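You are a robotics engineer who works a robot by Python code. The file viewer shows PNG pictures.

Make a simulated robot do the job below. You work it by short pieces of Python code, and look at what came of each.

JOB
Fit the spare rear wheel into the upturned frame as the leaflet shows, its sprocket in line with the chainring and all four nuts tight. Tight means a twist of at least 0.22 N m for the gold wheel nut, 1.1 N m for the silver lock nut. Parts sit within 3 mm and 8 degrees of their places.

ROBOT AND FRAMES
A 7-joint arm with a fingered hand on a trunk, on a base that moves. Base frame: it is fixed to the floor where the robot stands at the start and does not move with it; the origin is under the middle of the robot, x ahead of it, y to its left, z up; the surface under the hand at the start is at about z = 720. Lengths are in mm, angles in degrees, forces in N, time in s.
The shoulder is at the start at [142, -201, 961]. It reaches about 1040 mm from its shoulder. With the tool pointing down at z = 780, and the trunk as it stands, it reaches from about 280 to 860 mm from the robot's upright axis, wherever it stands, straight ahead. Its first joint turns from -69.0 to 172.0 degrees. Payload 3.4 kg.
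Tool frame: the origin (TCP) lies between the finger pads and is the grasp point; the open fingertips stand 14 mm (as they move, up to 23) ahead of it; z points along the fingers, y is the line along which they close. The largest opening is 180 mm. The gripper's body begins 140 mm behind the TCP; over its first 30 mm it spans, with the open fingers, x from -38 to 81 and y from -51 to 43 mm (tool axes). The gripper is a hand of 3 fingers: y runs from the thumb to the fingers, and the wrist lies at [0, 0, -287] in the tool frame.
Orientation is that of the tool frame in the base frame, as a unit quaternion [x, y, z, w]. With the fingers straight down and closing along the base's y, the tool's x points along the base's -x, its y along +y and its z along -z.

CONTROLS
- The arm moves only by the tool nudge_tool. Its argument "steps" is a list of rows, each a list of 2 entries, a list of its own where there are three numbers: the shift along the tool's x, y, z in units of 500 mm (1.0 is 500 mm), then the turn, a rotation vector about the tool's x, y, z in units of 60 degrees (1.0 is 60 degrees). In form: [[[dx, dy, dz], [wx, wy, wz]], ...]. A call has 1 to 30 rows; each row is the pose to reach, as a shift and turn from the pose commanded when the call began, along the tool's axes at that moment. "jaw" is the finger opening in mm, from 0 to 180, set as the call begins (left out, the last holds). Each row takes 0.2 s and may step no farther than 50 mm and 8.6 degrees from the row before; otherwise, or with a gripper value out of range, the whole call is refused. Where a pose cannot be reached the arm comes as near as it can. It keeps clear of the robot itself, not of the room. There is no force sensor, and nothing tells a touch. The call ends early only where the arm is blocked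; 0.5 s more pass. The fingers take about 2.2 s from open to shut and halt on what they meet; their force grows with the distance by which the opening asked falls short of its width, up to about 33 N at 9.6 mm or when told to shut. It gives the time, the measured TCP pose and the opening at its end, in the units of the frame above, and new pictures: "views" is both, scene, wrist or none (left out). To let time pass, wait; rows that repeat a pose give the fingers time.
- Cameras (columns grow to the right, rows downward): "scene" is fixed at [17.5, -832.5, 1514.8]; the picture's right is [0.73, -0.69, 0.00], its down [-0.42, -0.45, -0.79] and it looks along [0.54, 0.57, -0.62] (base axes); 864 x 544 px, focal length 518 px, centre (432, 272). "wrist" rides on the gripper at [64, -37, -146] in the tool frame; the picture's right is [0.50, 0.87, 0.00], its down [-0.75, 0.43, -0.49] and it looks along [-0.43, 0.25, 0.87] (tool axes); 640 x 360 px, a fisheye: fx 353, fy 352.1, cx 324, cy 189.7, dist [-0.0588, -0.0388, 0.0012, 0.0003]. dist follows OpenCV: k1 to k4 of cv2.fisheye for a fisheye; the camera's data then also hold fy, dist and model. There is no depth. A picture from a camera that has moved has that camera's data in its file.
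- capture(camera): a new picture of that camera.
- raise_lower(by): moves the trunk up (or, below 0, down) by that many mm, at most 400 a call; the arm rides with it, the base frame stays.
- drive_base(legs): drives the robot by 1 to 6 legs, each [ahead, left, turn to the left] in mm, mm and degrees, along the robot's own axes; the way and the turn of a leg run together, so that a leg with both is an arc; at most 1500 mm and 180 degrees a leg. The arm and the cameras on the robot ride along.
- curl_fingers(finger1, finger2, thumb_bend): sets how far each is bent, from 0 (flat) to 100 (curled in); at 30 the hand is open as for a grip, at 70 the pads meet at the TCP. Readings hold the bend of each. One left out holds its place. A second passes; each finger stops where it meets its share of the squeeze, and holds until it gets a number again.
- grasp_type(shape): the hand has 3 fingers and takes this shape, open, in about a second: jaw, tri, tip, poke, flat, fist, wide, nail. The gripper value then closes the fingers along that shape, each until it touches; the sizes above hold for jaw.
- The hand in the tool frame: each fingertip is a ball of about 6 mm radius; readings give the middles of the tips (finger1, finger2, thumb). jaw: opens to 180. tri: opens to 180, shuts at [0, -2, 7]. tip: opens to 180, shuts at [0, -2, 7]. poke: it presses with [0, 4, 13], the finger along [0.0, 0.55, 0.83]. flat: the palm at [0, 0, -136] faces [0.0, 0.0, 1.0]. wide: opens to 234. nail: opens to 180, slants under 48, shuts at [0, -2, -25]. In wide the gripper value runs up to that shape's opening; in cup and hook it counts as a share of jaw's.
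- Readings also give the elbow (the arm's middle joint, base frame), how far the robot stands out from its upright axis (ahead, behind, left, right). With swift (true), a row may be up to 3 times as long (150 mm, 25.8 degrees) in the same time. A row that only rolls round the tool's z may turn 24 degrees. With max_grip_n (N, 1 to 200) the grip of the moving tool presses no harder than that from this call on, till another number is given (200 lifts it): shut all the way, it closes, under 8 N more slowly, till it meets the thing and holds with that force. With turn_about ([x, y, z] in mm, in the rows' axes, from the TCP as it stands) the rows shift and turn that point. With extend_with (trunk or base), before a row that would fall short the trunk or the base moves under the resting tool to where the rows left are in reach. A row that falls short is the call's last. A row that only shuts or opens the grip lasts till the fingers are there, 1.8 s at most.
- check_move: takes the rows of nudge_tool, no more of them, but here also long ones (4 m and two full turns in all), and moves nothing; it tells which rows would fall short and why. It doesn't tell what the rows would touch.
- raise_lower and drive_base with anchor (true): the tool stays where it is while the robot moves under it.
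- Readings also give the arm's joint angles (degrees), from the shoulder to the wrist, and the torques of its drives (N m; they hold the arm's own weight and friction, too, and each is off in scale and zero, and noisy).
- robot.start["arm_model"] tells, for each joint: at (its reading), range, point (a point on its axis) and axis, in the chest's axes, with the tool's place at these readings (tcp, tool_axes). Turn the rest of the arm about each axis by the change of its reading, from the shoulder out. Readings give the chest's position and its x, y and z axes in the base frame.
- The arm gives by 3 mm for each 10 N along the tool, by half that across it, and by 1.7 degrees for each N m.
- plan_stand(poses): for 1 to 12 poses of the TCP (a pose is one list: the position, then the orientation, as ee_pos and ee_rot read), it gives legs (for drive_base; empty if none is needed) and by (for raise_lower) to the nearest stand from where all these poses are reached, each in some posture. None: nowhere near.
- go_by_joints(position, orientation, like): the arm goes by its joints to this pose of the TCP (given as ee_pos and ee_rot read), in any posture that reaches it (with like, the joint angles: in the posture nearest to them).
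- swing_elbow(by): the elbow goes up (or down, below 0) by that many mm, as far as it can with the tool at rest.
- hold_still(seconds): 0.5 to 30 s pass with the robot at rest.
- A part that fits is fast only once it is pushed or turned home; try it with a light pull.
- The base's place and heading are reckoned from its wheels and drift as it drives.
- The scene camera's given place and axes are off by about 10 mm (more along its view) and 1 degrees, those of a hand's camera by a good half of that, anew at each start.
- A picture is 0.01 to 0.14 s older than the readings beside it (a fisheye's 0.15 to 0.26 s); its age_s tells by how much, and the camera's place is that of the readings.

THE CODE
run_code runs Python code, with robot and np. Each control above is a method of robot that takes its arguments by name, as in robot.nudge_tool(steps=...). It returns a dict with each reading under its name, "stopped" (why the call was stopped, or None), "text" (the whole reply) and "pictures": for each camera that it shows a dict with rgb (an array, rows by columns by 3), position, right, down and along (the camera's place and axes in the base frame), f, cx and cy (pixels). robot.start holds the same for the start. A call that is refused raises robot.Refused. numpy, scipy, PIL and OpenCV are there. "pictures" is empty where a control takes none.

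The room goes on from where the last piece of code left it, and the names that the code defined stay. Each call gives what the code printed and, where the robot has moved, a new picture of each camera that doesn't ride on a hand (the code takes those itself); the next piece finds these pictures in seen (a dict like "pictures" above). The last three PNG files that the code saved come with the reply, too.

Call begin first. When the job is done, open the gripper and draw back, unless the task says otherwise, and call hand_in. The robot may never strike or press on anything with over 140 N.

Request:
begin()

```text
The code runs in /workdir/runs/start0.
time_s: 0.0
ee_pos: [411.1, -327.3, 1137.6]
ee_rot: [0.001, 1.0, -0.001, 0.0]
opening: 179.8
shape: jaw
bend: [30.0, 30.0, 30.0]
fingertips: [[83.2, 48.2, 6.8], [-83.5, 47.8, 6.5], [-0.2, -95.3, 6.2]]
joint angles: [38.5, 144.7, 10.8, 89.1, -33.0, 110.8, 98.8]
joint torques: [4.55, 9.56, 4.89, -7.26, 1.03, -0.02, 0.05]
elbow: [95.2, -420.0, 1274.8]
trunk travel left (down, up): [-75.0, 467.0]
robot x, y, heading: [2.9, -1.5, -0.0]
stands out: [503.0, 255.0, 236.0, 500.0]
chest position: [127.5, -4.8, 967.8]
chest axes: [[0.9096, 0.002, -0.4156], [0.0, 1.0, 0.0047], [0.4156, -0.0043, 0.9095]]
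at 0 s; pictures: scene
```

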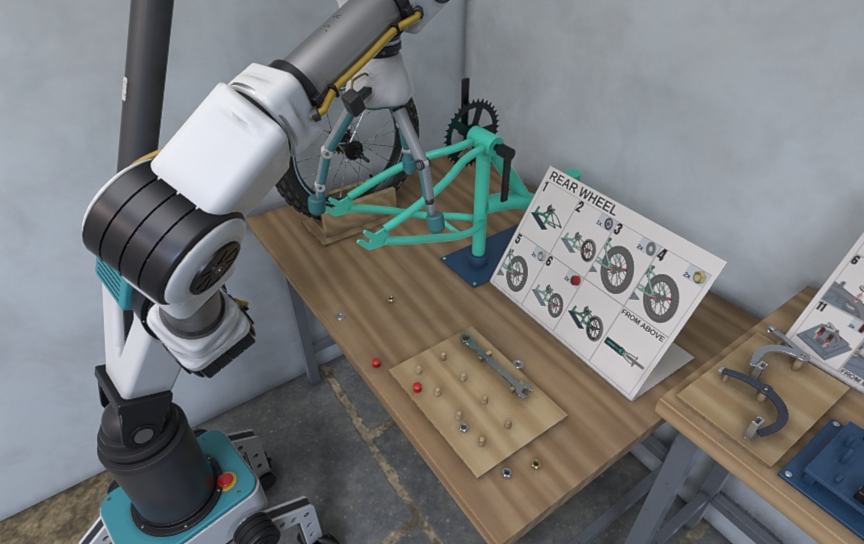

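```python
import numpy as np, cv2
from PIL import Image
print({k:v for k,v in robot.start.items() if k not in ('pictures','text')})
r=robot.capture(camera='wrist'); print(r['text'])
p=r['pictures']['wrist']; print({k:v for k,v in p.items() if k!='rgb'})
Image.fromarray(p['rgb']).resize((1280,720),Image.LANCZOS).save('w.png')
r=robot.capture(camera='scene')
p=r['pictures']['scene']; print({k:v for k,v in p.items() if k!='rgb'})
Image.fromarray(p['rgb'][150:420,470:740]).resize((1080,1080),Image.LANCZOS).save('s1.png')
Image.fromarray(p['rgb'][270:500,310:600]).resize((1160,920),Image.LANCZOS).save('s2.png')
```

```text
{'stopped': None, 'time_s': 0.0, 'ee_pos': [411.1, -327.3, 1137.6], 'ee_rot': [0.001, 1.0, -0.001, 0.0], 'opening': 179.8, 'shape': 'jaw', 'bend': [30.0, 30.0, 30.0], 'fingertips': [[83.2, 48.2, 6.8], [-83.5, 47.8, 6.5], [-0.2, -95.3, 6.2]], 'joint angles': [38.5, 144.7, 10.8, 89.1, -33.0, 110.8, 98.8], 'joint torques': [4.55, 9.56, 4.89, -7.26, 1.03, -0.02, 0.05], 'elbow': [95.2, -420.0, 1274.8], 'trunk travel left (down, up)': [-75.0, 467.0], 'robot x, y, heading': [2.9, -1.5, -0.0], 'stands out': [503.0, 255.0, 236.0, 500.0], 'chest position': [127.5, -4.8, 967.8], 'chest axes': [[0.9096, 0.002, -0.4156], [0.0, 1.0, 0.0047], [0.4156, -0.0043, 0.9095]], 'arm_model': {'at': [38.53, 144.69, 10.78, 89.08, -32.99, 110.85, 98.82], 'range': [[-66.0, 170.0], [-23.0, 147.0], [-147.0, 147.0], [2.0, 144.0], [-164.0, 164.0], [-115.0, 115.0], [-172.0, 172.0]], 'point': [[16.0, -121.5, 0.0], [15.9, -196.4, 0.3], [-43.2, -262.7, 74.1], [-158.7, -412.5, 268.6], [-97.0, -414.5, 369.3], [60.9, -313.9, 535.7], [83.9, -314.4, 485.8]], 'axis': [[-0.002, -1.0, 0.0043], [-0.78, -0.0012, -0.6258], [-0.5118, -0.5743, 0.6389], [-0.4997, 0.804, 0.3224], [0.6905, 0.1449, 0.7087],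 [-0.1343, 0.9884, -0.0713], [0.4185, -0.0086, -0.9082]], 'slides': [False, False, False, False, False, False, False], 'tcp': [181.1, -316.4, 274.9], 'tool_axes': [[-0.9082, 0.0016, -0.4186], [0.005, 1.0, -0.0071], [0.4185, -0.0086, -0.9082]]}}
taken
{'position': array([ 348.1, -363.2, 1283.2]), 'right': array([-0.4997,  0.8662,  0.0011]), 'down': array([0.7542, 0.4345, 0.4923]), 'along': array([ 0.426 ,  0.2469, -0.8704]), 'f': 353.0, 'cx': 324.0, 'cy': 189.7, 'fy': 352.1, 'dist': array([-0.0588, -0.0388,  0.0012,  0.0003]), 'model': 'fisheye', 'age_s': 0.214}
{'position': array([  17.5, -832.5, 1514.8]), 'right': array([ 0.7285, -0.6851,  0.    ]), 'down': array([-0.4222, -0.4489, -0.7876]), 'along': array([ 0.5396,  0.5737, -0.6162]), 'f': 517.7, 'cx': 432.0, 'cy': 272.0, 'age_s': 0.071}
at 0 s; pictures: w.png, s1.png, s2.png
```

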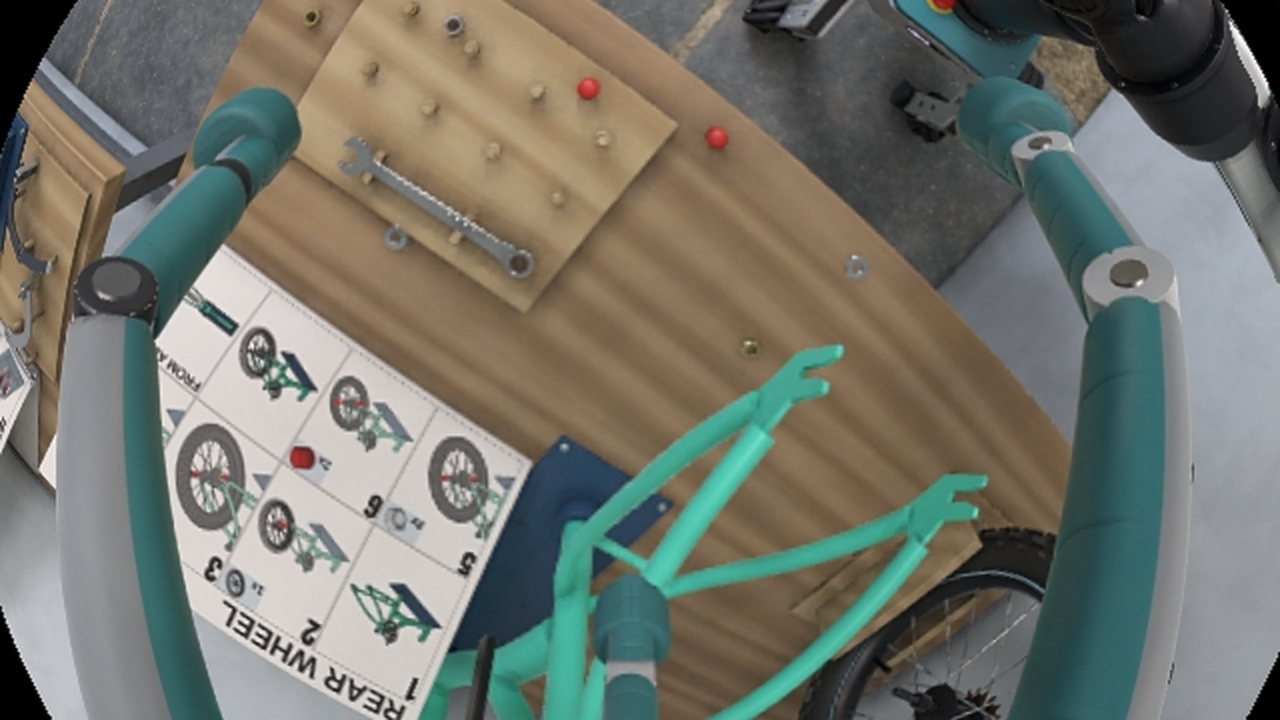

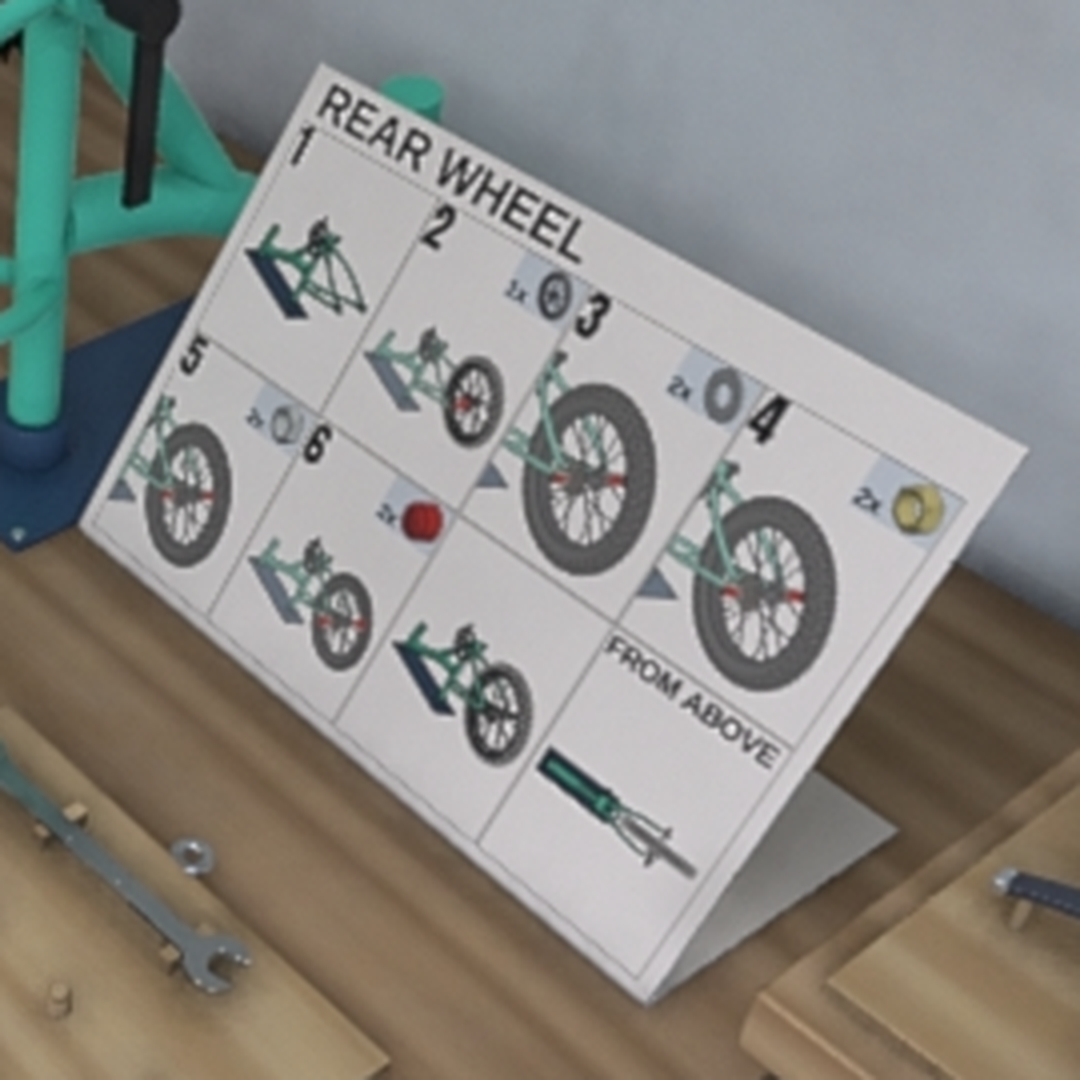

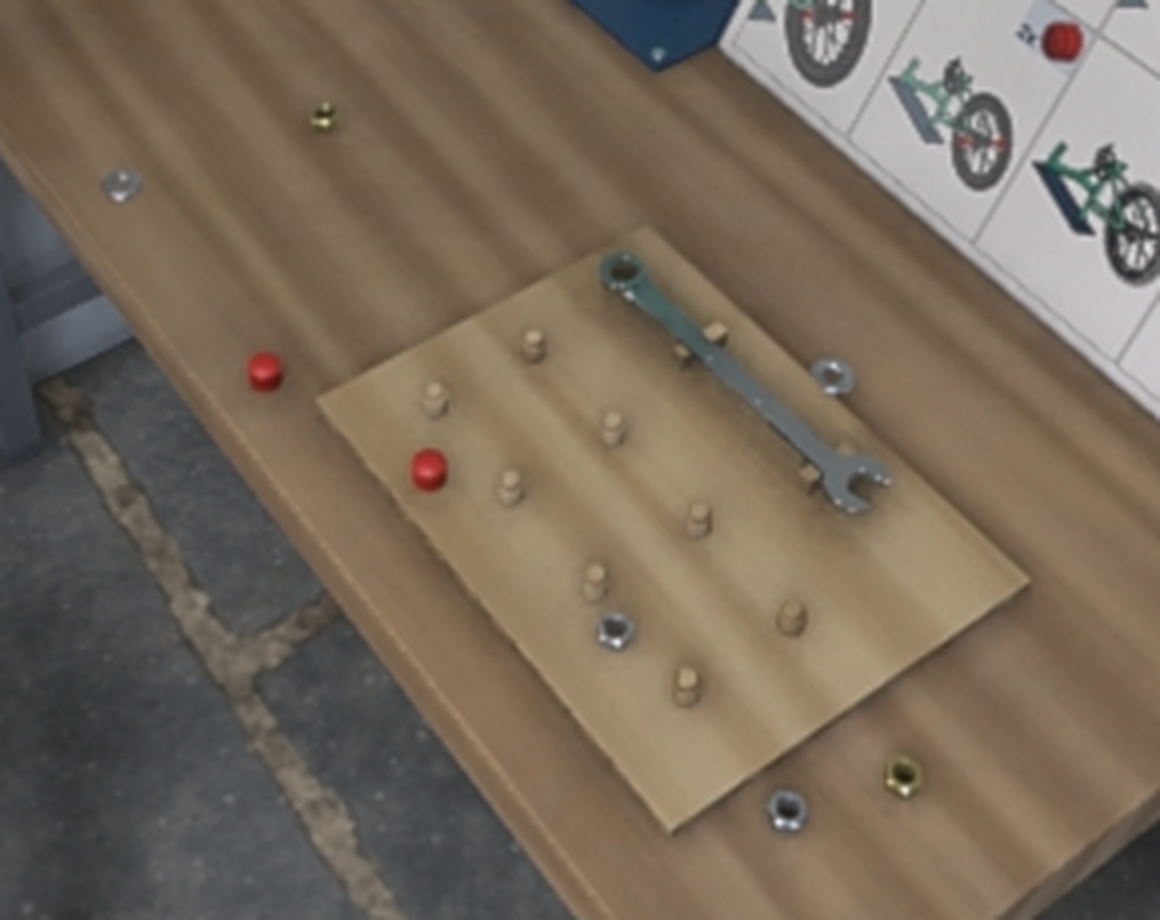

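```python
import time
src = r'''
import numpy as np, cv2, time
from PIL import Image, ImageDraw
from scipy.spatial.transform import Rotation as Rot, Slerp
np.set_printoptions(precision=2, suppress=True, linewidth=160)
def unit(v):
    v=np.array(v,float); return v/np.linalg.norm(v)
def Rq(q): return Rot.from_quat(q).as_matrix()
def qR(R): return Rot.from_matrix(R).as_quat()
def rv(v,deg=None):
    v=np.array(v,float)
    if deg is not None: v=unit(v)*deg
    return Rot.from_rotvec(np.radians(v)).as_matrix()
def Rzy(z,y):
    z=unit(z); y=np.array(y,float); y=unit(y-z*(y@z)); return np.column_stack([np.cross(y,z),y,z])
def Rzx(z,x):
    z=unit(z); x=np.array(x,float); x=unit(x-z*(x@z)); return np.column_stack([x,np.cross(z,x),z])
def ang(Ra,Rb): return np.degrees(Rot.from_matrix(Ra.T@Rb).magnitude())
def camR(p): return np.column_stack([p['right'],p['down'],p['along']])
def ray_cam(p,u,v):
    if p.get('model')=='fisheye':
        x=(u-p['cx'])/p['f']; y=(v-p['cy'])/p['fy']; td=np.hypot(x,y); k=p['dist']; t=td
        for _ in range(30):
            f=t*(1+k[0]*t**2+k[1]*t**4+k[2]*t**6+k[3]*t**8)-td
            df=1+3*k[0]*t**2+5*k[1]*t**4+7*k[2]*t**6+9*k[3]*t**8
            t-=f/df
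        if td<1e-9: return np.array([0,0,1.])
        return np.array([np.sin(t)*x/td,np.sin(t)*y/td,np.cos(t)])
    return unit([(u-p['cx'])/p['f'],(v-p['cy'])/p['f'],1])
def ray(p,u,v): return unit(camR(p)@ray_cam(p,u,v))
def proj(p,X):
    X=np.atleast_2d(np.array(X,float)); c=(X-p['position'])@camR(p)
    if p.get('model')=='fisheye':
        r=np.hypot(c[:,0],c[:,1]); t=np.arctan2(r,c[:,2]); k=p['dist']
        td=t*(1+k[0]*t**2+k[1]*t**4+k[2]*t**6+k[3]*t**8); r=np.maximum(r,1e-9)
        o=np.column_stack([p['cx']+p['f']*td*c[:,0]/r,p['cy']+p['fy']*td*c[:,1]/r])
    else: o=np.column_stack([p['cx']+p['f']*c[:,0]/c[:,2],p['cy']+p['f']*c[:,1]/c[:,2]])
    return o[0] if len(o)==1 else o
def onplane(p,u,v,val,ax=2):
    d=ray(p,u,v); return p['position']+d*(val-p['position'][ax])/d[ax]
def tri(obs):
    A=np.zeros((3,3)); b=np.zeros(3)
    for p,u,v in obs:
        d=ray(p,u,v); M=np.eye(3)-np.outer(d,d); A+=M; b+=M@p['position']
    X=np.linalg.solve(A,b)
    return X,[round(float(np.linalg.norm(proj(p,X)-[u,v])),1) for p,u,v in obs]
def crop(p,box,s,name,marks=(),grid=None,gain=1.0):
    a=p['rgb'] if isinstance(p,dict) else p
    x0,y0,x1,y1=[int(round(t)) for t in box]
    im=Image.fromarray(np.clip(a*gain,0,255).astype(np.uint8)).crop((x0,y0,x1,y1)).resize((int((x1-x0)*s),int((y1-y0)*s)),Image.BICUBIC)
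    d=ImageDraw.Draw(im)
    if grid:
        for x in range((x0//grid+1)*grid,x1,grid):
            X=(x-x0+.5)*s; d.line([X,0,X,8],fill=(255,255,0)); d.text((X+2,8),str(x),fill=(255,255,0))
            for y in range((y0//grid+1)*grid,y1,grid):
                Y=(y-y0+.5)*s; d.ellipse([X-1,Y-1,X+1,Y+1],fill=(255,255,0))
        for y in range((y0//grid+1)*grid,y1,grid):
            Y=(y-y0+.5)*s; d.line([0,Y,8,Y],fill=(255,255,0)); d.text((10,Y-5),str(y),fill=(255,255,0))
    for m in marks:
        X=(m[0]-x0+.5)*s; Y=(m[1]-y0+.5)*s; col=m[2] if len(m)>2 else (255,0,255)
        d.ellipse([X-1.5,Y-1.5,X+1.5,Y+1.5],fill=col)
    if name: im.save(name)
    return im
def hcat(ims,name):
    W=sum(i.width for i in ims); H=max(i.height for i in ims); o=Image.new('RGB',(W,H)); x=0
    for i in ims: o.paste(i,(x,0)); x+=i.width
    if name: o.save(name)
    return o
def vcat(ims,name):
    W=max(i.width for i in ims); H=sum(i.height for i in ims); o=Image.new('RGB',(W,H)); y=0
    for i in ims: o.paste(i,(0,y)); y+=i.height
    if name: o.save(name)
    return o
'''
open('util.py','w').write(src); exec(src)
S0=robot.start['pictures']['scene']
W0=robot.capture(camera='wrist')['pictures']['wrist']
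pts={'washerA':((340,316),(428,133)),'goldA':((391,299),(375,173)),'capA':((376,363),(358,68.5)),'capB':((417,387),(294,44)),'silvA':((463.5,428),(227,12.5)),'goldB':((536,464),(156,8)),'washerB':((518,364),(198,119)),'ring':((465.5,338),(260,131)),
'dropR':((362,241),(418,184)),'dropL':((330,205),(492,248))}
for k,(a,b) in pts.items(): print(k,*tri([(S0,*a),(W0,*b)]), onplane(S0,*a,722))
crop(S0,(260,50,600,300),4,'s1.png',grid=20)
```

```text
washerA [ 421.96 -128.43  780.49] [1.6, 2.0] [451.83 -69.69 722.  ]
goldA [ 521.06 -170.76  795.27] [0.1, 0.1] [ 572.21 -103.3   722.  ]
capA [ 396.19 -277.12  777.25] [0.6, 0.7] [ 423.63 -234.83  722.  ]
capB [ 410.31 -375.46  782.73] [0.1, 0.1] [ 443.09 -337.64  722.  ]
silvA [ 412.26 -488.31  775.19] [0.6, 0.7] [ 441.71 -463.98  722.  ]
goldB [ 450.17 -610.01  767.86] [1.6, 1.6] [ 479.55 -597.19  722.  ]
washerB [ 589.73 -458.24  771.18] [1.6, 2.0] [ 631.46 -433.97  722.  ]
ring [ 549.58 -358.25  795.76] [1.2, 1.6] [ 607.08 -310.16  722.  ]
dropR [ 435.32 -212.05 1005.3 ] [0.2, 0.4] [667.27 133.31 722.  ]
dropL [ 447.95 -100.32 1023.67] [0.1, 0.1] [712.31 349.57 722.  ]
at 0 s; pictures: s1.png
```

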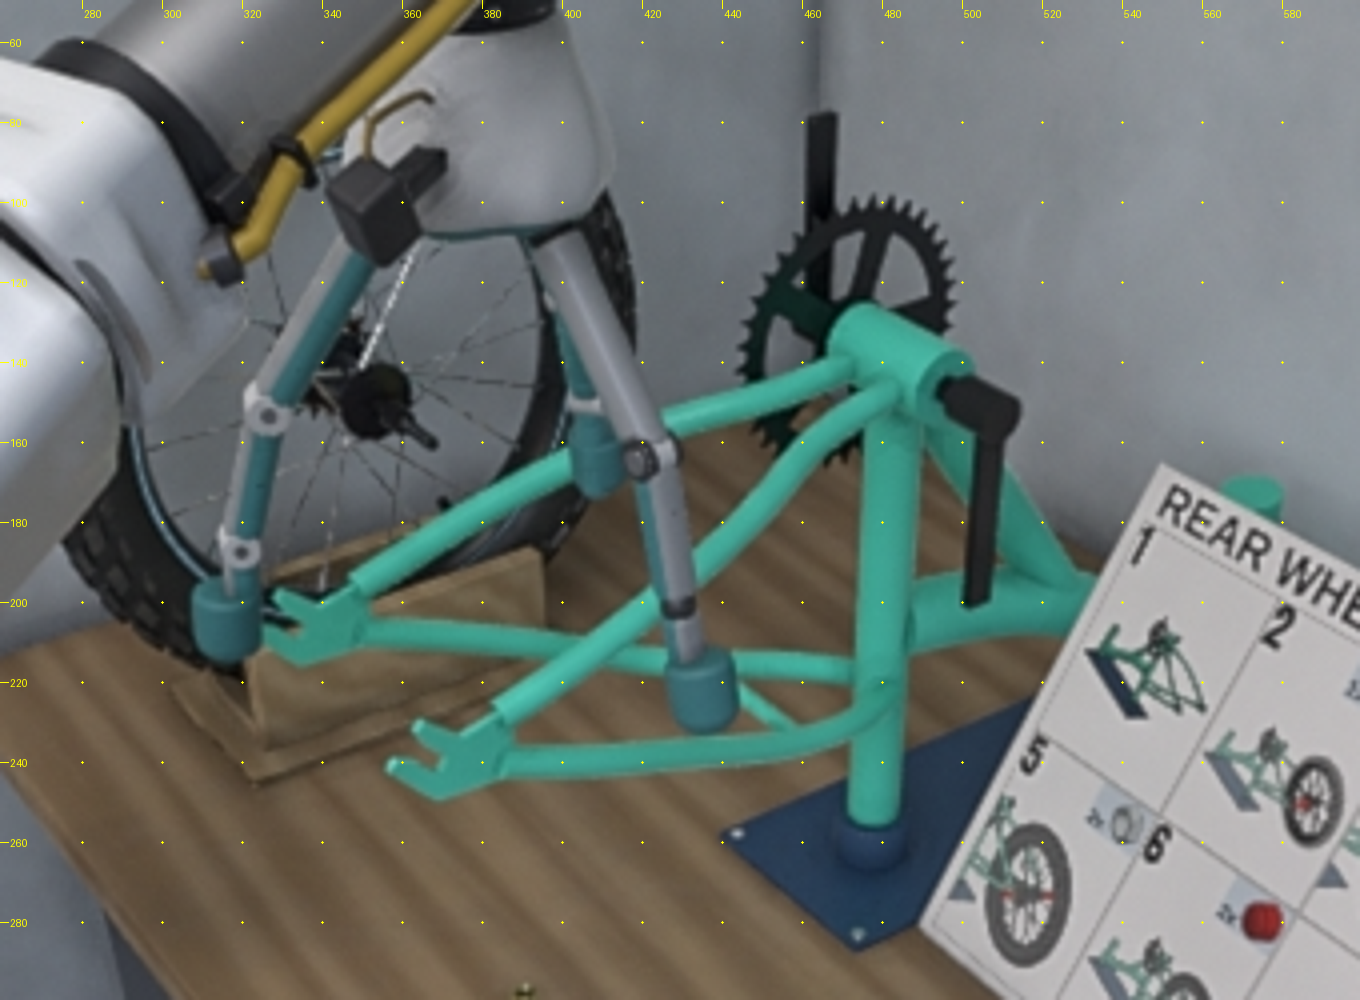

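```python
src2 = r'''
LAST={}
PICS={}
def upd(r):
    global LAST
    if 'ee_pos' in r: LAST=r
    if r.get('stopped'): print('STOPPED:',r['stopped'])
    return r
def pose():
    return np.array(LAST['ee_pos'],float), Rq(LAST['ee_rot'])
def status():
    p,R=pose(); print('t',LAST['time_s'],'pos',p,'z',R[:,2],'y',R[:,1],'open',LAST['opening'],'q',LAST['joint angles'],'elbow',LAST['elbow'])
def rows_to(p0,R0,wps,ds=30,da=6):
    """wps: list of (pos,R) in base frame; returns rows relative to (p0,R0)"""
    rows=[]; pa,Ra=p0,R0
    for pb,Rb in wps:
        pb=np.array(pb,float)
        w=Rot.from_matrix(Ra.T@Rb).as_rotvec(degrees=True)
        roll=np.linalg.norm(w[:2])<0.02
        n=max(1,int(np.ceil(max(np.linalg.norm(pb-pa)/ds,np.linalg.norm(w)/da)-1e-6)))
        for i in range(1,n+1):
            t=i/n; p=pa+(pb-pa)*t; R=Ra@rv(w*t)
            rows.append((p,R))
        pa,Ra=pb,Rb
    return rows
def enc(p0,R0,rows):
    return [[(R0.T@(p-p0)/500).tolist(),(Rot.from_matrix(R0.T@R).as_rotvec(degrees=True)/60).tolist()] for p,R in rows]
def run_rows(p0,R0,rows,**kw):
    r=None; i=0
    while i<len(rows):
        n=30
        # keep turn below 170 deg per call
        while n>1 and any(ang(R0,R)>170 for _,R in rows[i:i+n]): n-=1
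        ch=rows[i:i+n]
        r=upd(robot.nudge_tool(steps=enc(p0,R0,ch),**kw))
        kw.pop('jaw',None)
        if r.get('stopped'): return r
        p0,R0=ch[-1]; i+=n
    return r
def goto(p=None,R=None,ds=30,da=6,via=(),fix=1,tol=0.6,**kw):
    p0,R0=pose()
    p=p0 if p is None else np.array(p,float); R=R0 if R is None else R
    r=run_rows(p0,R0,rows_to(p0,R0,list(via)+[(p,R)],ds,da),**kw)
    for _ in range(fix):
        if r.get('stopped'): break
        p0,R0=pose(); e=np.linalg.norm(p-p0); a=ang(R0,R)
        if e>12 or a>5: print('far off',p-p0,a); break
        if e<tol and a<0.3: break
        r=run_rows(p0,R0,rows_to(p0,R0,[(p,R)],ds,da))
    return r
def rel(d=(0,0,0),w=(0,0,0),ds=10,da=4,**kw):
    """shift d and turn w (base axes) from the commanded pose"""
    p0,R0=pose()
    return run_rows(p0,R0,rows_to(p0,R0,[(p0+np.array(d,float),rv(w)@R0)],ds,da),**kw)
def jaw(o,n=1,**kw):
    return upd(robot.nudge_tool(steps=[[[0,0,0],[0,0,0]]]*n,jaw=o,**kw))
def check(wps):
    p0,R0=pose(); r=robot.check_move(steps=enc(p0,R0,wps)); return r['text']
def snap(name=None,cam='wrist'):
    p=dict(robot.capture(camera=cam)['pictures'][cam])
    p['tp'],p['tR']=pose(); p['tips']=np.array(LAST['fingertips']); p['base']=LAST['robot x, y, heading']
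    if name: PICS[name]=p
    return p
AM=robot.start['arm_model']
def fk(q,chest=None,full=False):
    if chest is None: chest=(np.array(LAST['chest position']),np.array(LAST['chest axes']).T)
    R=np.eye(3); t=np.zeros(3); pts=[]; axs=[]
    for i in range(7):
        a=unit(AM['axis'][i]); c=np.array(AM['point'][i])
        pts.append(R@c+t); axs.append(R@a)
        Ri=rv(a*(q[i]-AM['at'][i])); t=t+R@(c-Ri@c); R=R@Ri
    cp,cR=chest
    P=cp+cR@(R@np.array(AM['tcp'])+t); RR=cR@R@np.array(AM['tool_axes']).T
    if full: return P,RR,np.array([cp+cR@x for x in pts]),np.array([cR@x for x in axs])
    return P,RR
'''
open('util2.py','w').write(src2); exec(src2)
upd(robot.start)
print(fk(LAST['joint angles'],full=True))
RD=Rzy([0,0,-1],[0,1,0])
print(check([([430,-480,1080],RD)]))
goto([430,-480,1080],RD); status()
p=snap('a1'); crop(p,(0,0,640,360),2,'w.png')
```

```text
(array([ 406.77, -321.88, 1140.91]), array([[-1.,  0.,  0.],
       [ 0.,  1., -0.],
       [-0., -0., -1.]]), array([[ 142.05, -126.27,  960.58],
       [ 142.09, -201.17,  960.54],
       [ 119.05, -267.89, 1051.94],
       [  94.93, -418.71, 1276.18],
       [ 192.94, -420.95, 1342.05],
       [ 405.74, -320.64, 1428.07],
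       [ 405.94, -320.9 , 1373.12]]), array([[-0.  , -1.  ,  0.  ],
       [-0.97, -0.  , -0.24],
       [-0.2 , -0.58,  0.79],
       [-0.32,  0.8 ,  0.5 ],
       [ 0.92,  0.14,  0.36],
       [-0.15,  0.99, -0.  ],
       [ 0.  , -0.  , -1.  ]]))
every row is in reach
fingertips at the last pose, as now bent (base frame): [[345.0, -431.0, 1074.0], [511.0, -430.0, 1074.0], [428.0, -574.0, 1074.0]]
t 3.3 pos [ 429.  -479.5 1081.7] z [-0.  0. -1.] y [ 0.  1. -0.] open 179.8 q [40.4, 132.2, 1.4, 82.2, -49.8, 112.2, 84.8] elbow [99.2, -487.4, 1219.4]
at 3 s; pictures: scene, w.png
```

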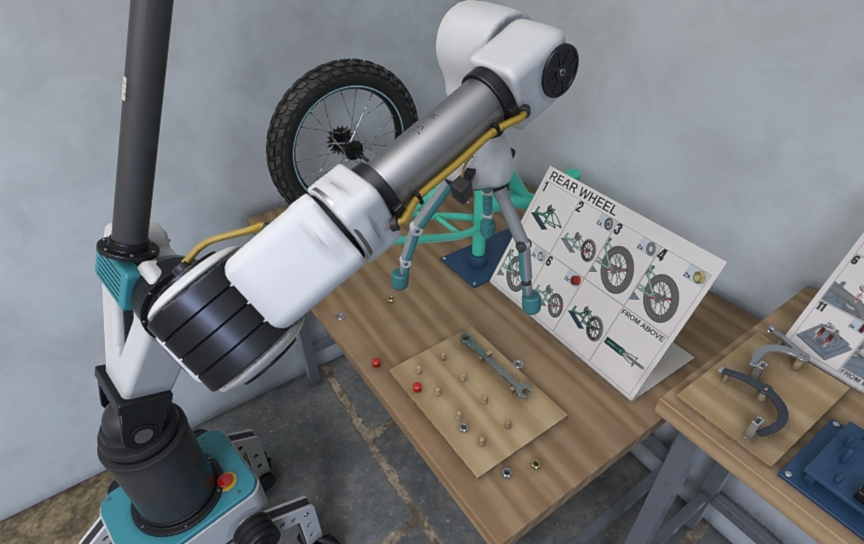

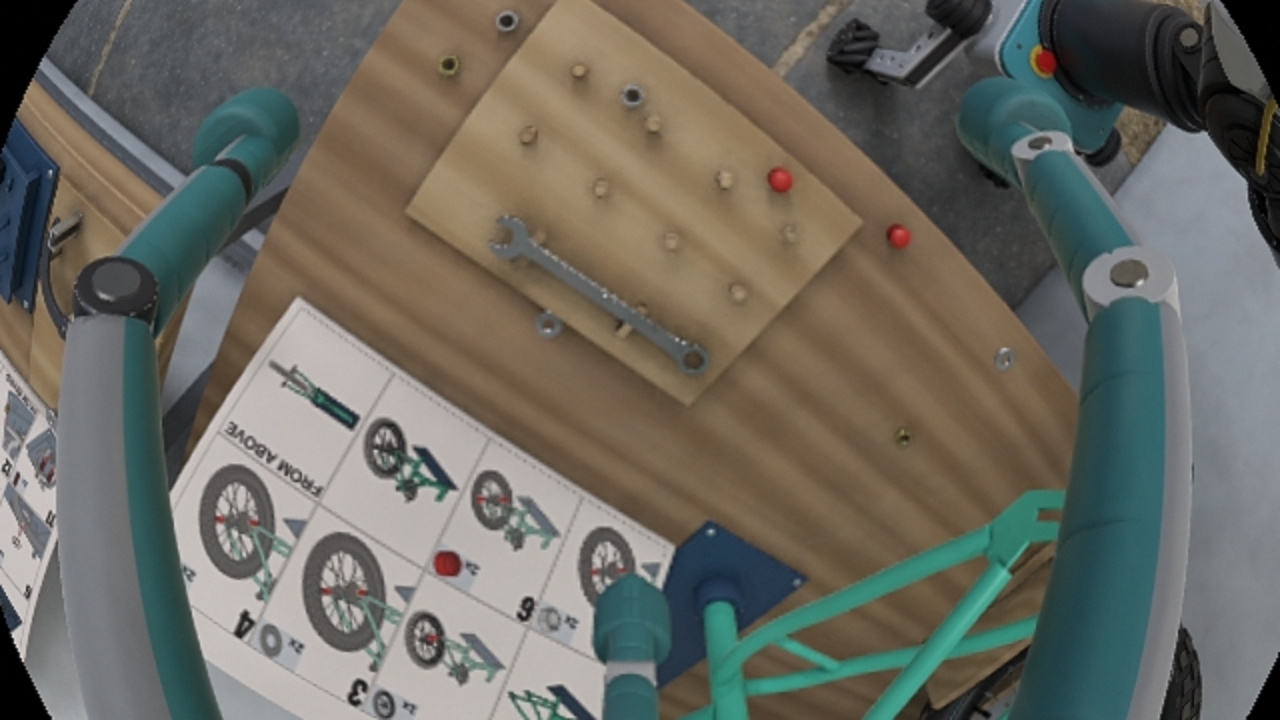

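```python
views={
'a2':([500,-500,1000],rv([0,-20,0])@RD),
'a3':([540,-520,960],rv([0,-30,0])@rv([0,0,-30])@RD),
'a4':([500,-500,930],rv([0,0,-40])@rv([0,0,0])@RD),
'a5':([470,-480,930],rv([0,0,-90])@RD),
'a6':([470,-450,930],rv([0,0,30])@RD),
'a7':([450,-560,950],rv([20,0,0])@RD),
}
print(check(list(views.values())))
ims=[]
for k,(P,R) in views.items():
    goto(P,R,fix=0); status(); ims.append(crop(snap(k),(0,0,640,360),1,None))
vcat([hcat(ims[0:2],None),hcat(ims[2:4],None),hcat(ims[4:6],None)],'w.png')
crop(PICS['a3'],(0,0,640,360),2,'w2.png')
```

```text
every row is in reach
fingertips at the last pose, as now bent (base frame): [[369.0, -514.0, 960.0], [535.0, -514.0, 960.0], [453.0, -649.0, 910.0]]
t 4.6 pos [ 502.2 -501.4 1001.4] z [ 0.35  0.01 -0.94] y [-0.    1.    0.01] open 179.8 q [56.2, 117.9, -7.9, 96.0, -62.3, 91.7, 91.5] elbow [73.4, -542.5, 1125.1]
t 6.4 pos [ 540.2 -519.7  959.3] z [ 0.5  -0.   -0.87] y [0.43 0.87 0.25] open 179.8 q [66.7, 116.3, -23.2, 101.3, -66.3, 76.6, 119.9] elbow [55.6, -549.2, 1099.5]
t 8.1 pos [ 497.6 -499.6  930.5] z [-0. -0. -1.] y [ 0.65  0.76 -0.  ] open 179.8 q [33.4, 125.4, -6.0, 90.9, -55.3, 93.4, 127.4] elbow [138.5, -515.1, 1183.7]
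t 10.6 pos [ 471.1 -480.4  928.2] z [-0.    0.01 -1.  ] y [1. 0. 0.] open 179.8 q [37.8, 135.9, -18.1, 98.2, -45.8, 84.7, 172.9] elbow [110.3, -475.3, 1232.3]
t 15.1 pos [ 470.2 -451.1  930.6] z [ 0. -0. -1.] y [-0.5   0.87 -0.  ] open 179.8 q [37.8, 117.5, 2.4, 100.0, -60.8, 100.5, 70.2] elbow [133.7, -545.7, 1141.1]
t 16.9 pos [ 449.3 -559.   951. ] z [ 0.    0.34 -0.94] y [-0.    0.94  0.34] open 179.8 q [42.5, 119.7, -19.7, 74.4, -44.7, 105.0, 70.2] elbow [111.9, -539.7, 1143.7]
at 17 s; pictures: scene, w.png, w2.png
```

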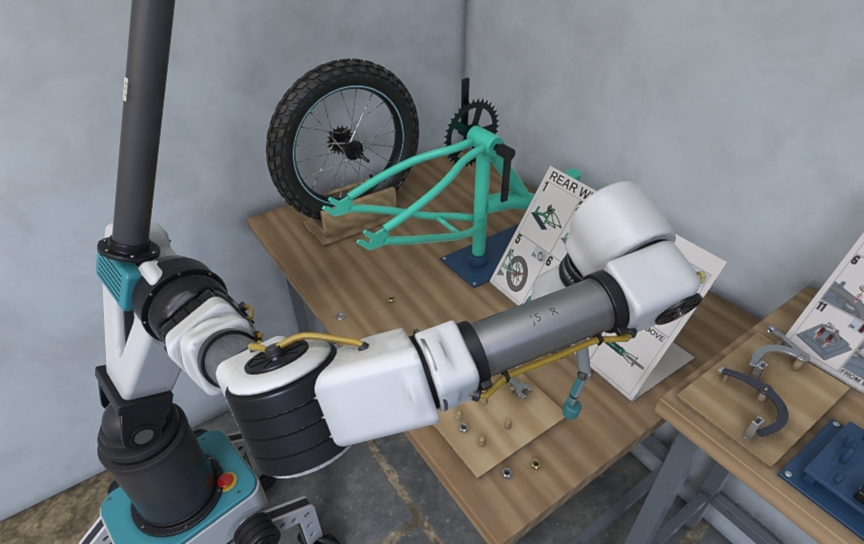

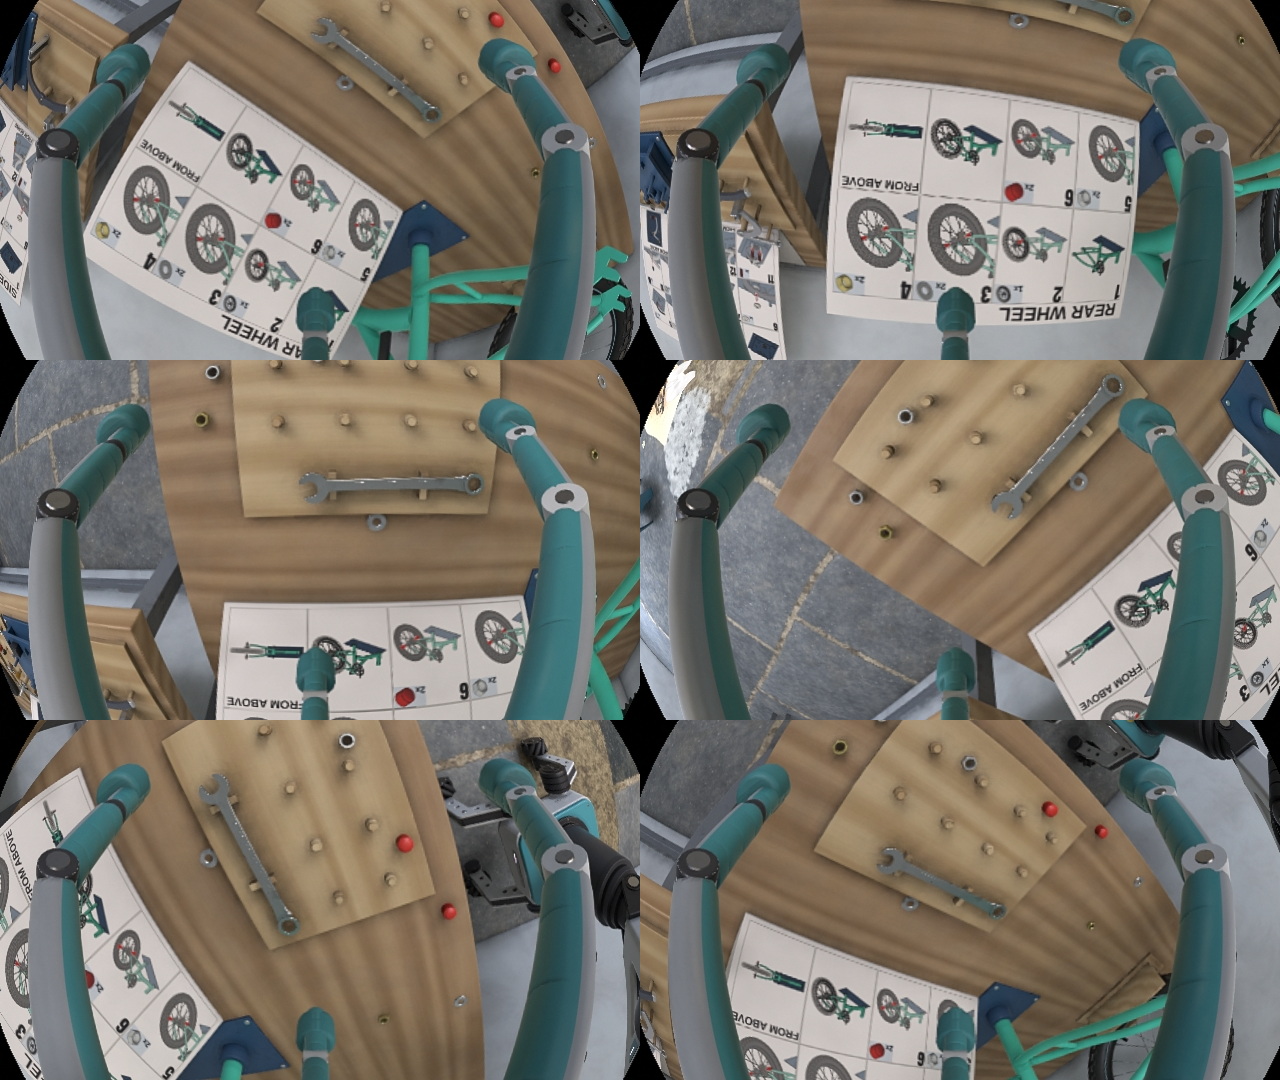

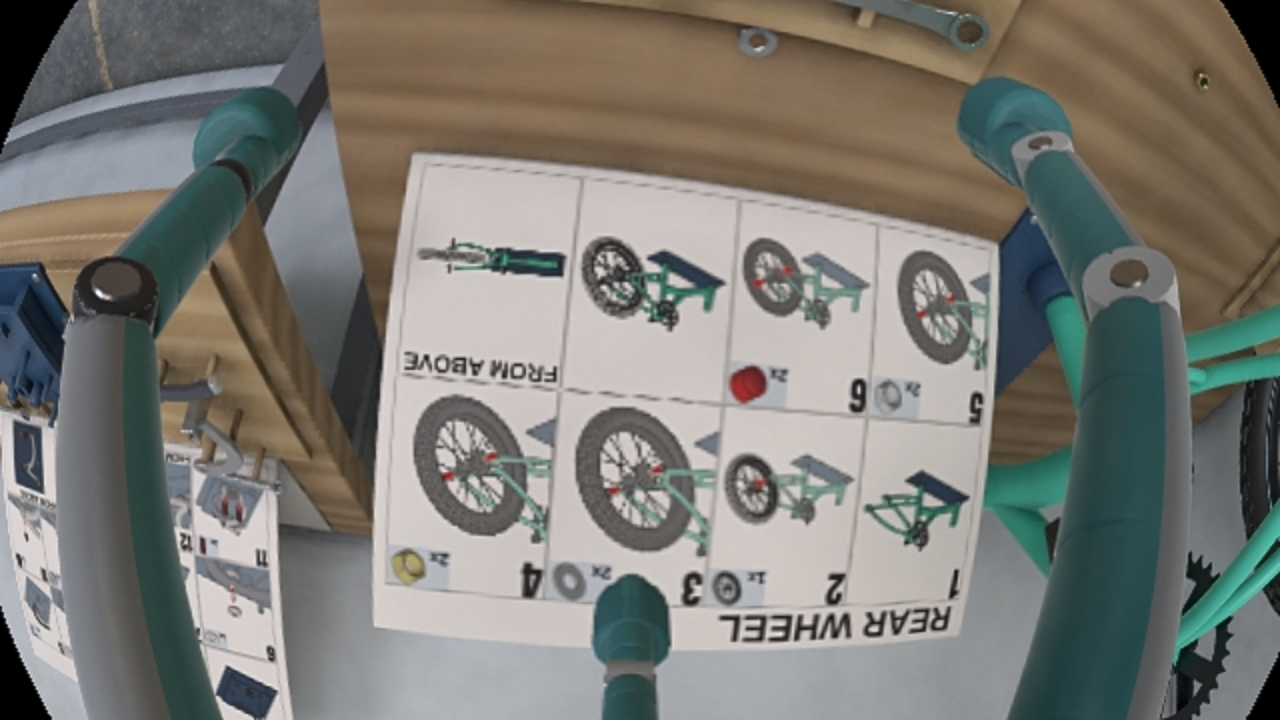

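```python
src3 = r'''
from scipy.optimize import least_squares
from scipy.sparse import lil_matrix
def rays_cam(p,uv):
    uv=np.atleast_2d(uv).astype(float)
    if p.get('model')=='fisheye':
        x=(uv[:,0]-p['cx'])/p['f']; y=(uv[:,1]-p['cy'])/p['fy']; td=np.hypot(x,y)+1e-12; k=p['dist']; t=td.copy()
        for _ in range(20):
            t=np.clip(t-(t*(1+k[0]*t**2+k[1]*t**4+k[2]*t**6+k[3]*t**8)-td)/(1+3*k[0]*t**2+5*k[1]*t**4+7*k[2]*t**6+9*k[3]*t**8),0,1.3)
        return np.column_stack([np.sin(t)*x/td,np.sin(t)*y/td,np.cos(t)])
    d=np.column_stack([(uv[:,0]-p['cx'])/p['f'],(uv[:,1]-p['cy'])/p['f'],np.ones(len(uv))]); return d/np.linalg.norm(d,axis=1)[:,None]
def orthoN(M):
    U,_,V=np.linalg.svd(M); return U@V
def corr(p,dx):
    q=dict(p); R=orthoN(camR(p)); q['position']=p['position']+R@dx[:3]; R=R@rv(dx[3:6])
    q['right'],q['down'],q['along']=R.T; return q
def render_plane(p,o,ex,ey,w,h,s):
    """view of plane through o with axes ex,ey; w,h mm; s px/mm"""
    xs=(np.arange(int(w*s))+.5)/s-w/2; ys=(np.arange(int(h*s))+.5)/s-h/2
    X,Y=np.meshgrid(xs,ys); P=np.array(o,float)+X[...,None]*np.array(ex,float)+Y[...,None]*np.array(ey,float)
    uv=proj(p,P.reshape(-1,3)).astype(np.float32).reshape(*X.shape,2)
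    return cv2.remap(p['rgb'],uv[...,0],uv[...,1],cv2.INTER_CUBIC)
'''
open('util3.py','w').write(src3); exec(src3)
W0['tp'],W0['tR']=np.array(robot.start['ee_pos']),Rq(robot.start['ee_rot']); PICS['a0']=W0
names=['a0','a1','a2','a3','a4','a5','a6','a7']
for n in names:
    p=PICS[n]; print(n,p['tR'].T@(p['position']-p['tp']),Rot.from_matrix(p['tR'].T@camR(p)).as_rotvec(degrees=True))
mask=np.full((360,640),255,np.uint8)
cv2.fillPoly(mask,[np.array([[0,0],[60,0],[110,35],[160,45],[160,85],[90,170],[115,360],[0,360]]),np.array([[640,0],[580,0],[470,30],[470,80],[530,160],[500,360],[640,360]]),np.array([[290,280],[345,280],[345,360],[290,360]])],0)
sift=cv2.SIFT_create(contrastThreshold=0.015)
def feats(p,mask=None):
    g=cv2.cvtColor(p['rgb'],cv2.COLOR_RGB2GRAY); g=cv2.resize(g,None,fx=2,fy=2,interpolation=cv2.INTER_CUBIC)
    m=None if mask is None else cv2.resize(mask,None,fx=2,fy=2)
    k,d=sift.detectAndCompute(g,m); return (np.array([x.pt for x in k])-0.25+.5)/2-.5,d
F={n:feats(PICS[n],mask) for n in names}
par={}
def find(a):
    while par.setdefault(a,a)!=a: a=par[a]
    return a
bf=cv2.BFMatcher()
for i,a in enumerate(names):
    for b in names[i+1:]:
        c=0
        for m,m2 in bf.knnMatch(F[a][1],F[b][1],k=2):
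            if m.distance<0.72*m2.distance:
                X,e=tri([(PICS[a],*F[a][0][m.queryIdx]),(PICS[b],*F[b][0][m.trainIdx])])
                if max(e)<7 and 650<X[2]<1150 and 300<X[0]<1100:
                    par[find((a,tuple(np.round(F[a][0][m.queryIdx],2))))]=find((b,tuple(np.round(F[b][0][m.trainIdx],2)))); c+=1
        print(a,b,c,end='; ')
tr={}
for k in list(par): tr.setdefault(find(k),[]).append(k)
tracks=[t for t in tr.values() if len(t)>=3 and len({x[0] for x in t})==len(t)]
print(len(tracks))
```

```text
a0 [  62.93  -36.32 -145.53] [-26.87 -15.29  58.56]
a1 [  64.92  -37.13 -144.67] [-26.67 -15.39  58.57]
a2 [  63.77  -36.14 -143.93] [-26.78 -15.32  58.53]
a3 [  63.66  -35.9  -146.35] [-26.84 -15.37  58.65]
a4 [  62.45  -36.57 -145.97] [-26.74 -15.31  58.56]
a5 [  65.04  -34.42 -146.35] [-26.79 -15.53  58.55]
a6 [  61.71  -36.24 -146.6 ] [-26.69 -15.39  58.63]
a7 [  62.73  -36.93 -144.78] [-26.67 -15.27  58.66]
a0 a1 265; a0 a2 251; a0 a3 159; a0 a4 74; a0 a5 29; a0 a6 116; a0 a7 102; a1 a2 365; a1 a3 211; a1 a4 97; a1 a5 108; a1 a6 100; a1 a7 177; a2 a3 328; a2 a4 148; a2 a5 159; a2 a6 105; a2 a7 234; a3 a4 175; a3 a5 88; a3 a6 110; a3 a7 144; a4 a5 115; a4 a6 110; a4 a7 106; a5 a6 39; a5 a7 98; a6 a7 71; 531
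at 17 s; pictures: none, as the robot has not moved
```

```python
def BA(names,tracks,sp=1.0,sr=0.1,x0=None,verbose=True):
    nv=len(names); idx={n:i for i,n in enumerate(names)}
    X0=np.array([tri([(PICS[n],*uv) for n,uv in t])[0] for t in tracks])
    ov=np.array([idx[n] for t in tracks for n,uv in t]); ot=np.array([j for j,t in enumerate(tracks) for _ in t]); ouv=np.array([uv for t in tracks for n,uv in t])
    def res(x):
        he=x[:6]; dv=x[6:6+6*nv].reshape(nv,6); X=x[6+6*nv:].reshape(-1,3); out=np.zeros((len(ov),2))
        for i,n in enumerate(names):
            q=corr(corr(PICS[n],he),dv[i]); m=ov==i
            if m.any(): out[m]=proj(q,X[ot[m]])-ouv[m]
        out/=0.3
        nn=np.linalg.norm(out,axis=1,keepdims=True)+1e-9; out=out*np.sqrt(np.log1p(nn**2/2)*2)/nn
        return np.concatenate([out.ravel(),(dv/[sp,sp,sp,sr,sr,sr]).ravel(),he/[6,6,6,.7,.7,.7]])
    x=np.concatenate([np.zeros(6+6*nv),X0.ravel()])
    if x0 is not None: x[:6]=x0
    # Gauss-Newton with sparse numeric Jacobian
    import scipy.sparse as sp_, scipy.sparse.linalg as sl
    lam=1e-3; r=res(x); no=len(ov)
    for it in range(60):
        J=lil_matrix((len(r),len(x))); cols=[]
        Jd=np.zeros((len(r),6+6*nv))
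        for k in range(6+6*nv):
            xx=x.copy(); xx[k]+=1e-4; Jd[:,k]=(res(xx)-r)/1e-4
        rr=[];cc=[];vv=[]
        for k in range(3):
            xx=x.copy(); xx[6+6*nv+k::3]+=1e-4; d=(res(xx)-r)/1e-4
            rr.append(np.arange(2*no)); cc.append(np.repeat(ot,2)*3+k); vv.append(d[:2*no])
        Jp=sp_.csr_matrix((np.concatenate(vv),(np.concatenate(rr),np.concatenate(cc))),shape=(len(r),3*len(tracks)))
        J=sp_.hstack([sp_.csr_matrix(Jd),Jp]).tocsr(); H=(J.T@J).tocsc(); g=J.T@r
        while True:
            dx=-sl.spsolve(H+lam*sp_.diags(H.diagonal()*1e-3+1e-6),g); r2=res(x+dx)
            if r2@r2<r@r or lam>1e8: break
            lam*=10
        done=r@r-r2@r2<0.02; x+=dx; r=r2; lam=max(lam/10,1e-6)
        if done: break
    C=np.linalg.inv(H.toarray())[:6,:6]
    if verbose: print('it',it,'cost',r@r,len(r),'med px',np.median(np.linalg.norm(r[:2*no].reshape(-1,2),axis=1))*.3,'\nhe',x[:6],'sd',np.sqrt(np.diag(C))); print(x[6:6+6*nv].reshape(nv,6))
    return x[:6],x[6:6+6*nv].reshape(nv,6),x[6+6*nv:].reshape(-1,3)
t=time.time(); HE,DV,XX=BA(names,tracks); print(time.time()-t)
print(np.histogram(XX[:,2],bins=np.arange(700,800,5)))
```

```text
it 59 cost 2495.132774468735 4036 med px 0.1513174130944385 
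he [ 2.29  6.23  3.32 -0.39  0.8   0.29] sd [0.69 1.14 1.52 0.08 0.1  0.14]
[[-0.43 -0.77 -1.52  0.03 -0.07  0.1 ]
 [ 0.92  0.32  0.36 -0.18  0.    0.05]
 [ 0.4  -0.29 -1.25  0.18 -0.03  0.26]
 [-0.21  0.4   0.16  0.08  0.03 -0.15]
 [ 0.65  1.57  0.79 -0.08 -0.08 -0.08]
 [-0.75 -1.28  0.8  -0.01  0.08 -0.25]
 [-0.16 -0.51 -1.1   0.04 -0.14  0.25]
 [-0.34  0.72  1.84 -0.07  0.22 -0.17]]
30.28028678894043
(array([ 1,  0,  0,  2,  8, 19, 29, 14, 11,  7,  2,  4,  9,  9,  9, 23, 22, 25,  8]), array([700, 705, 710, 715, 720, 725, 730, 735, 740, 745, 750, 755, 760, 765, 770, 775, 780, 785, 790, 795]))
at 17 s; pictures: none, as the robot has not moved
```

```python
A=[];B=[];Ar=[];Br=[]
for i,n in enumerate(names):
    p=PICS[n]; q=corr(corr(p,HE),DV[i]); q0=corr(p,HE)
    A.append(q['position']-q0['position']); B.append(p['position']-(p['tp']+p['tR']@np.array([63.4,-36.2,-145.5])))
    Ar.append(Rot.from_matrix(camR(q)@camR(q0).T).as_rotvec(degrees=True))
    Rm=Rot.from_rotvec([-26.76,-15.36,58.59],degrees=True).as_matrix()
    Br.append(Rot.from_matrix(orthoN(camR(p))@(p['tR']@Rm).T).as_rotvec(degrees=True))
A=np.array(A);B=np.array(B);Ar=np.array(Ar);Br=np.array(Br)
print(np.hstack([A,B,Ar,Br])); print(np.corrcoef((A-A.mean(0)).ravel(),(B-B.mean(0)).ravel()),np.corrcoef(Ar.ravel(),Br.ravel()))
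# repeat readings at rest
for i in range(3):
    r=upd(robot.hold_still(seconds=0.5)); p=snap(); print(r['ee_pos'],r['ee_rot'],r['joint angles'],r['joint torques'],p['position'],p['along'],r['fingertips'])
for i in range(3):
    r=jaw(180); p=snap(); print(r['ee_pos'],r['ee_rot'],r['joint angles'],r['joint torques'],p['position'],p['along'],r['fingertips'])
print(r['text'])
```

```text
[[-1.01 -1.1   0.93  0.47 -0.12  0.03 -0.03  0.02 -0.12  0.12 -0.    0.05]
 [-0.06  1.03 -0.14 -1.52 -0.93 -0.83  0.12 -0.14 -0.05 -0.09  0.02  0.  ]
 [-1.21 -0.11  0.56  0.19  0.07 -1.6   0.08  0.21 -0.22 -0.    0.02  0.07]
 [ 0.35 -0.21  0.26 -0.49  0.39  0.7  -0.11  0.08  0.1   0.07 -0.07 -0.02]
 [ 1.84  0.33  0.1   0.48 -0.9   0.48 -0.13 -0.06  0.03  0.03  0.04  0.04]
 [-0.98  0.25 -1.34  1.78  1.64  0.87 -0.04  0.04  0.25 -0.16  0.06  0.  ]
 [-0.34 -0.94  0.7   1.48  0.81  1.1  -0.04  0.02 -0.28 -0.06 -0.02 -0.05]
 [ 1.5   0.88 -1.    0.67 -0.45 -0.92  0.13 -0.1   0.24 -0.02  0.14 -0.  ]]
[[ 1.   -0.17]
 [-0.17  1.  ]] [[ 1.   -0.23]
 [-0.23  1.  ]]
[449.1, -559.0, 951.3] [0.001, 0.985, 0.171, 0.0] [42.4, 119.7, -19.7, 74.3, -44.6, 105.2, 70.1] [5.41, 19.17, 8.17, -4.68, 1.26, 0.1, 0.08] [ 387.3 -641.5 1075.2] [ 0.42  0.53 -0.74] [[83.2, 48.2, 6.8], [-83.5, 47.8, 6.5], [-0.2, -95.3, 6.2]]
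[449.2, -559.0, 951.1] [0.001, 0.985, 0.171, 0.0] [42.4, 119.7, -19.7, 74.3, -44.7, 105.2, 70.1] [5.87, 19.18, 8.57, -4.45, 1.3, 0.08, 0.07] [ 387.4 -641.5 1075.1] [ 0.42  0.53 -0.74] [[83.2, 48.2, 6.8], [-83.5, 47.8, 6.5], [-0.2, -95.3, 6.2]]
[449.2, -559.0, 951.1] [0.001, 0.985, 0.171, 0.0] [42.4, 119.7, -19.7, 74.2, -44.7, 105.2, 70.1] [5.67, 19.16, 8.33, -4.55, 1.34, 0.07, 0.01] [ 387.4 -641.5 1075.1] [ 0.42  0.53 -0.74] [[83.2, 48.2, 6.8], [-83.5, 47.8, 6.5], [-0.2, -95.3, 6.2]]
[449.2, -559.0, 951.1] [0.001, 0.985, 0.171, 0.0] [42.4, 119.7, -19.7, 74.2, -44.7, 105.2, 70.1] [5.74, 19.11, 8.13, -4.49, 1.33, 0.08, 0.07] [ 387.4 -641.5 1075.1] [ 0.42  0.53 -0.74] [[83.2, 48.2, 6.8], [-83.5, 47.8, 6.5], [-0.2, -95.3, 6.2]]
[449.2, -559.0, 951.1] [0.001, 0.985, 0.171, 0.0] [42.4, 119.7, -19.7, 74.2, -44.7, 105.2, 70.1] [5.67, 19.61, 8.42, -4.11, 1.31, 0.07, 0.07] [ 387.4 -641.5 1075.1] [ 0.42  0.53 -0.74] [[83.2, 48.2, 6.8], [-83.5, 47.8, 6.5], [-0.2, -95.3, 6.2]]
[449.2, -559.0, 951.1] [0.001, 0.985, 0.171, 0.0] [42.4, 119.7, -19.7, 74.2, -44.7, 105.2, 70.1] [5.85, 19.71, 8.08, -4.53, 1.29, 0.08, 0.11] [ 387.4 -641.5 1075.1] [ 0.42  0.53 -0.74] [[83.2, 48.2, 6.8], [-83.5, 47.8, 6.5], [-0.2, -95.3, 6.2]]
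time_s: 19.3
ee_pos: [449.2, -559.0, 951.1]
ee_rot: [0.001, 0.985, 0.171, 0.0]
opening: 179.8
shape: jaw
bend: [30.0, 30.0, 30.0]
fingertips: [[83.2, 48.2, 6.8], [-83.5, 47.8, 6.5], [-0.2, -95.3, 6.2]]
joint angles: [42.4, 119.7, -19.7, 74.2, -44.7, 105.2, 70.1]
joint torques: [5.85, 19.71, 8.08, -4.53, 1.29, 0.08, 0.11]
elbow: [113.5, -541.6, 1140.2]
joints allow a turn about the tool's z of: [130.0, -250.0]
trunk travel left (down, up): [-75.0, 467.0]
robot x, y, heading: [2.9, -1.5, -0.0]
stands out: [543.0, 255.0, 236.0, 770.0]
chest position: [126.4, -6.6, 968.9]
chest axes: [[0.9095, 0.0028, -0.4156], [0.0, 1.0, 0.0066], [0.4156, -0.006, 0.9095]]
at 19 s; pictures: scene
```

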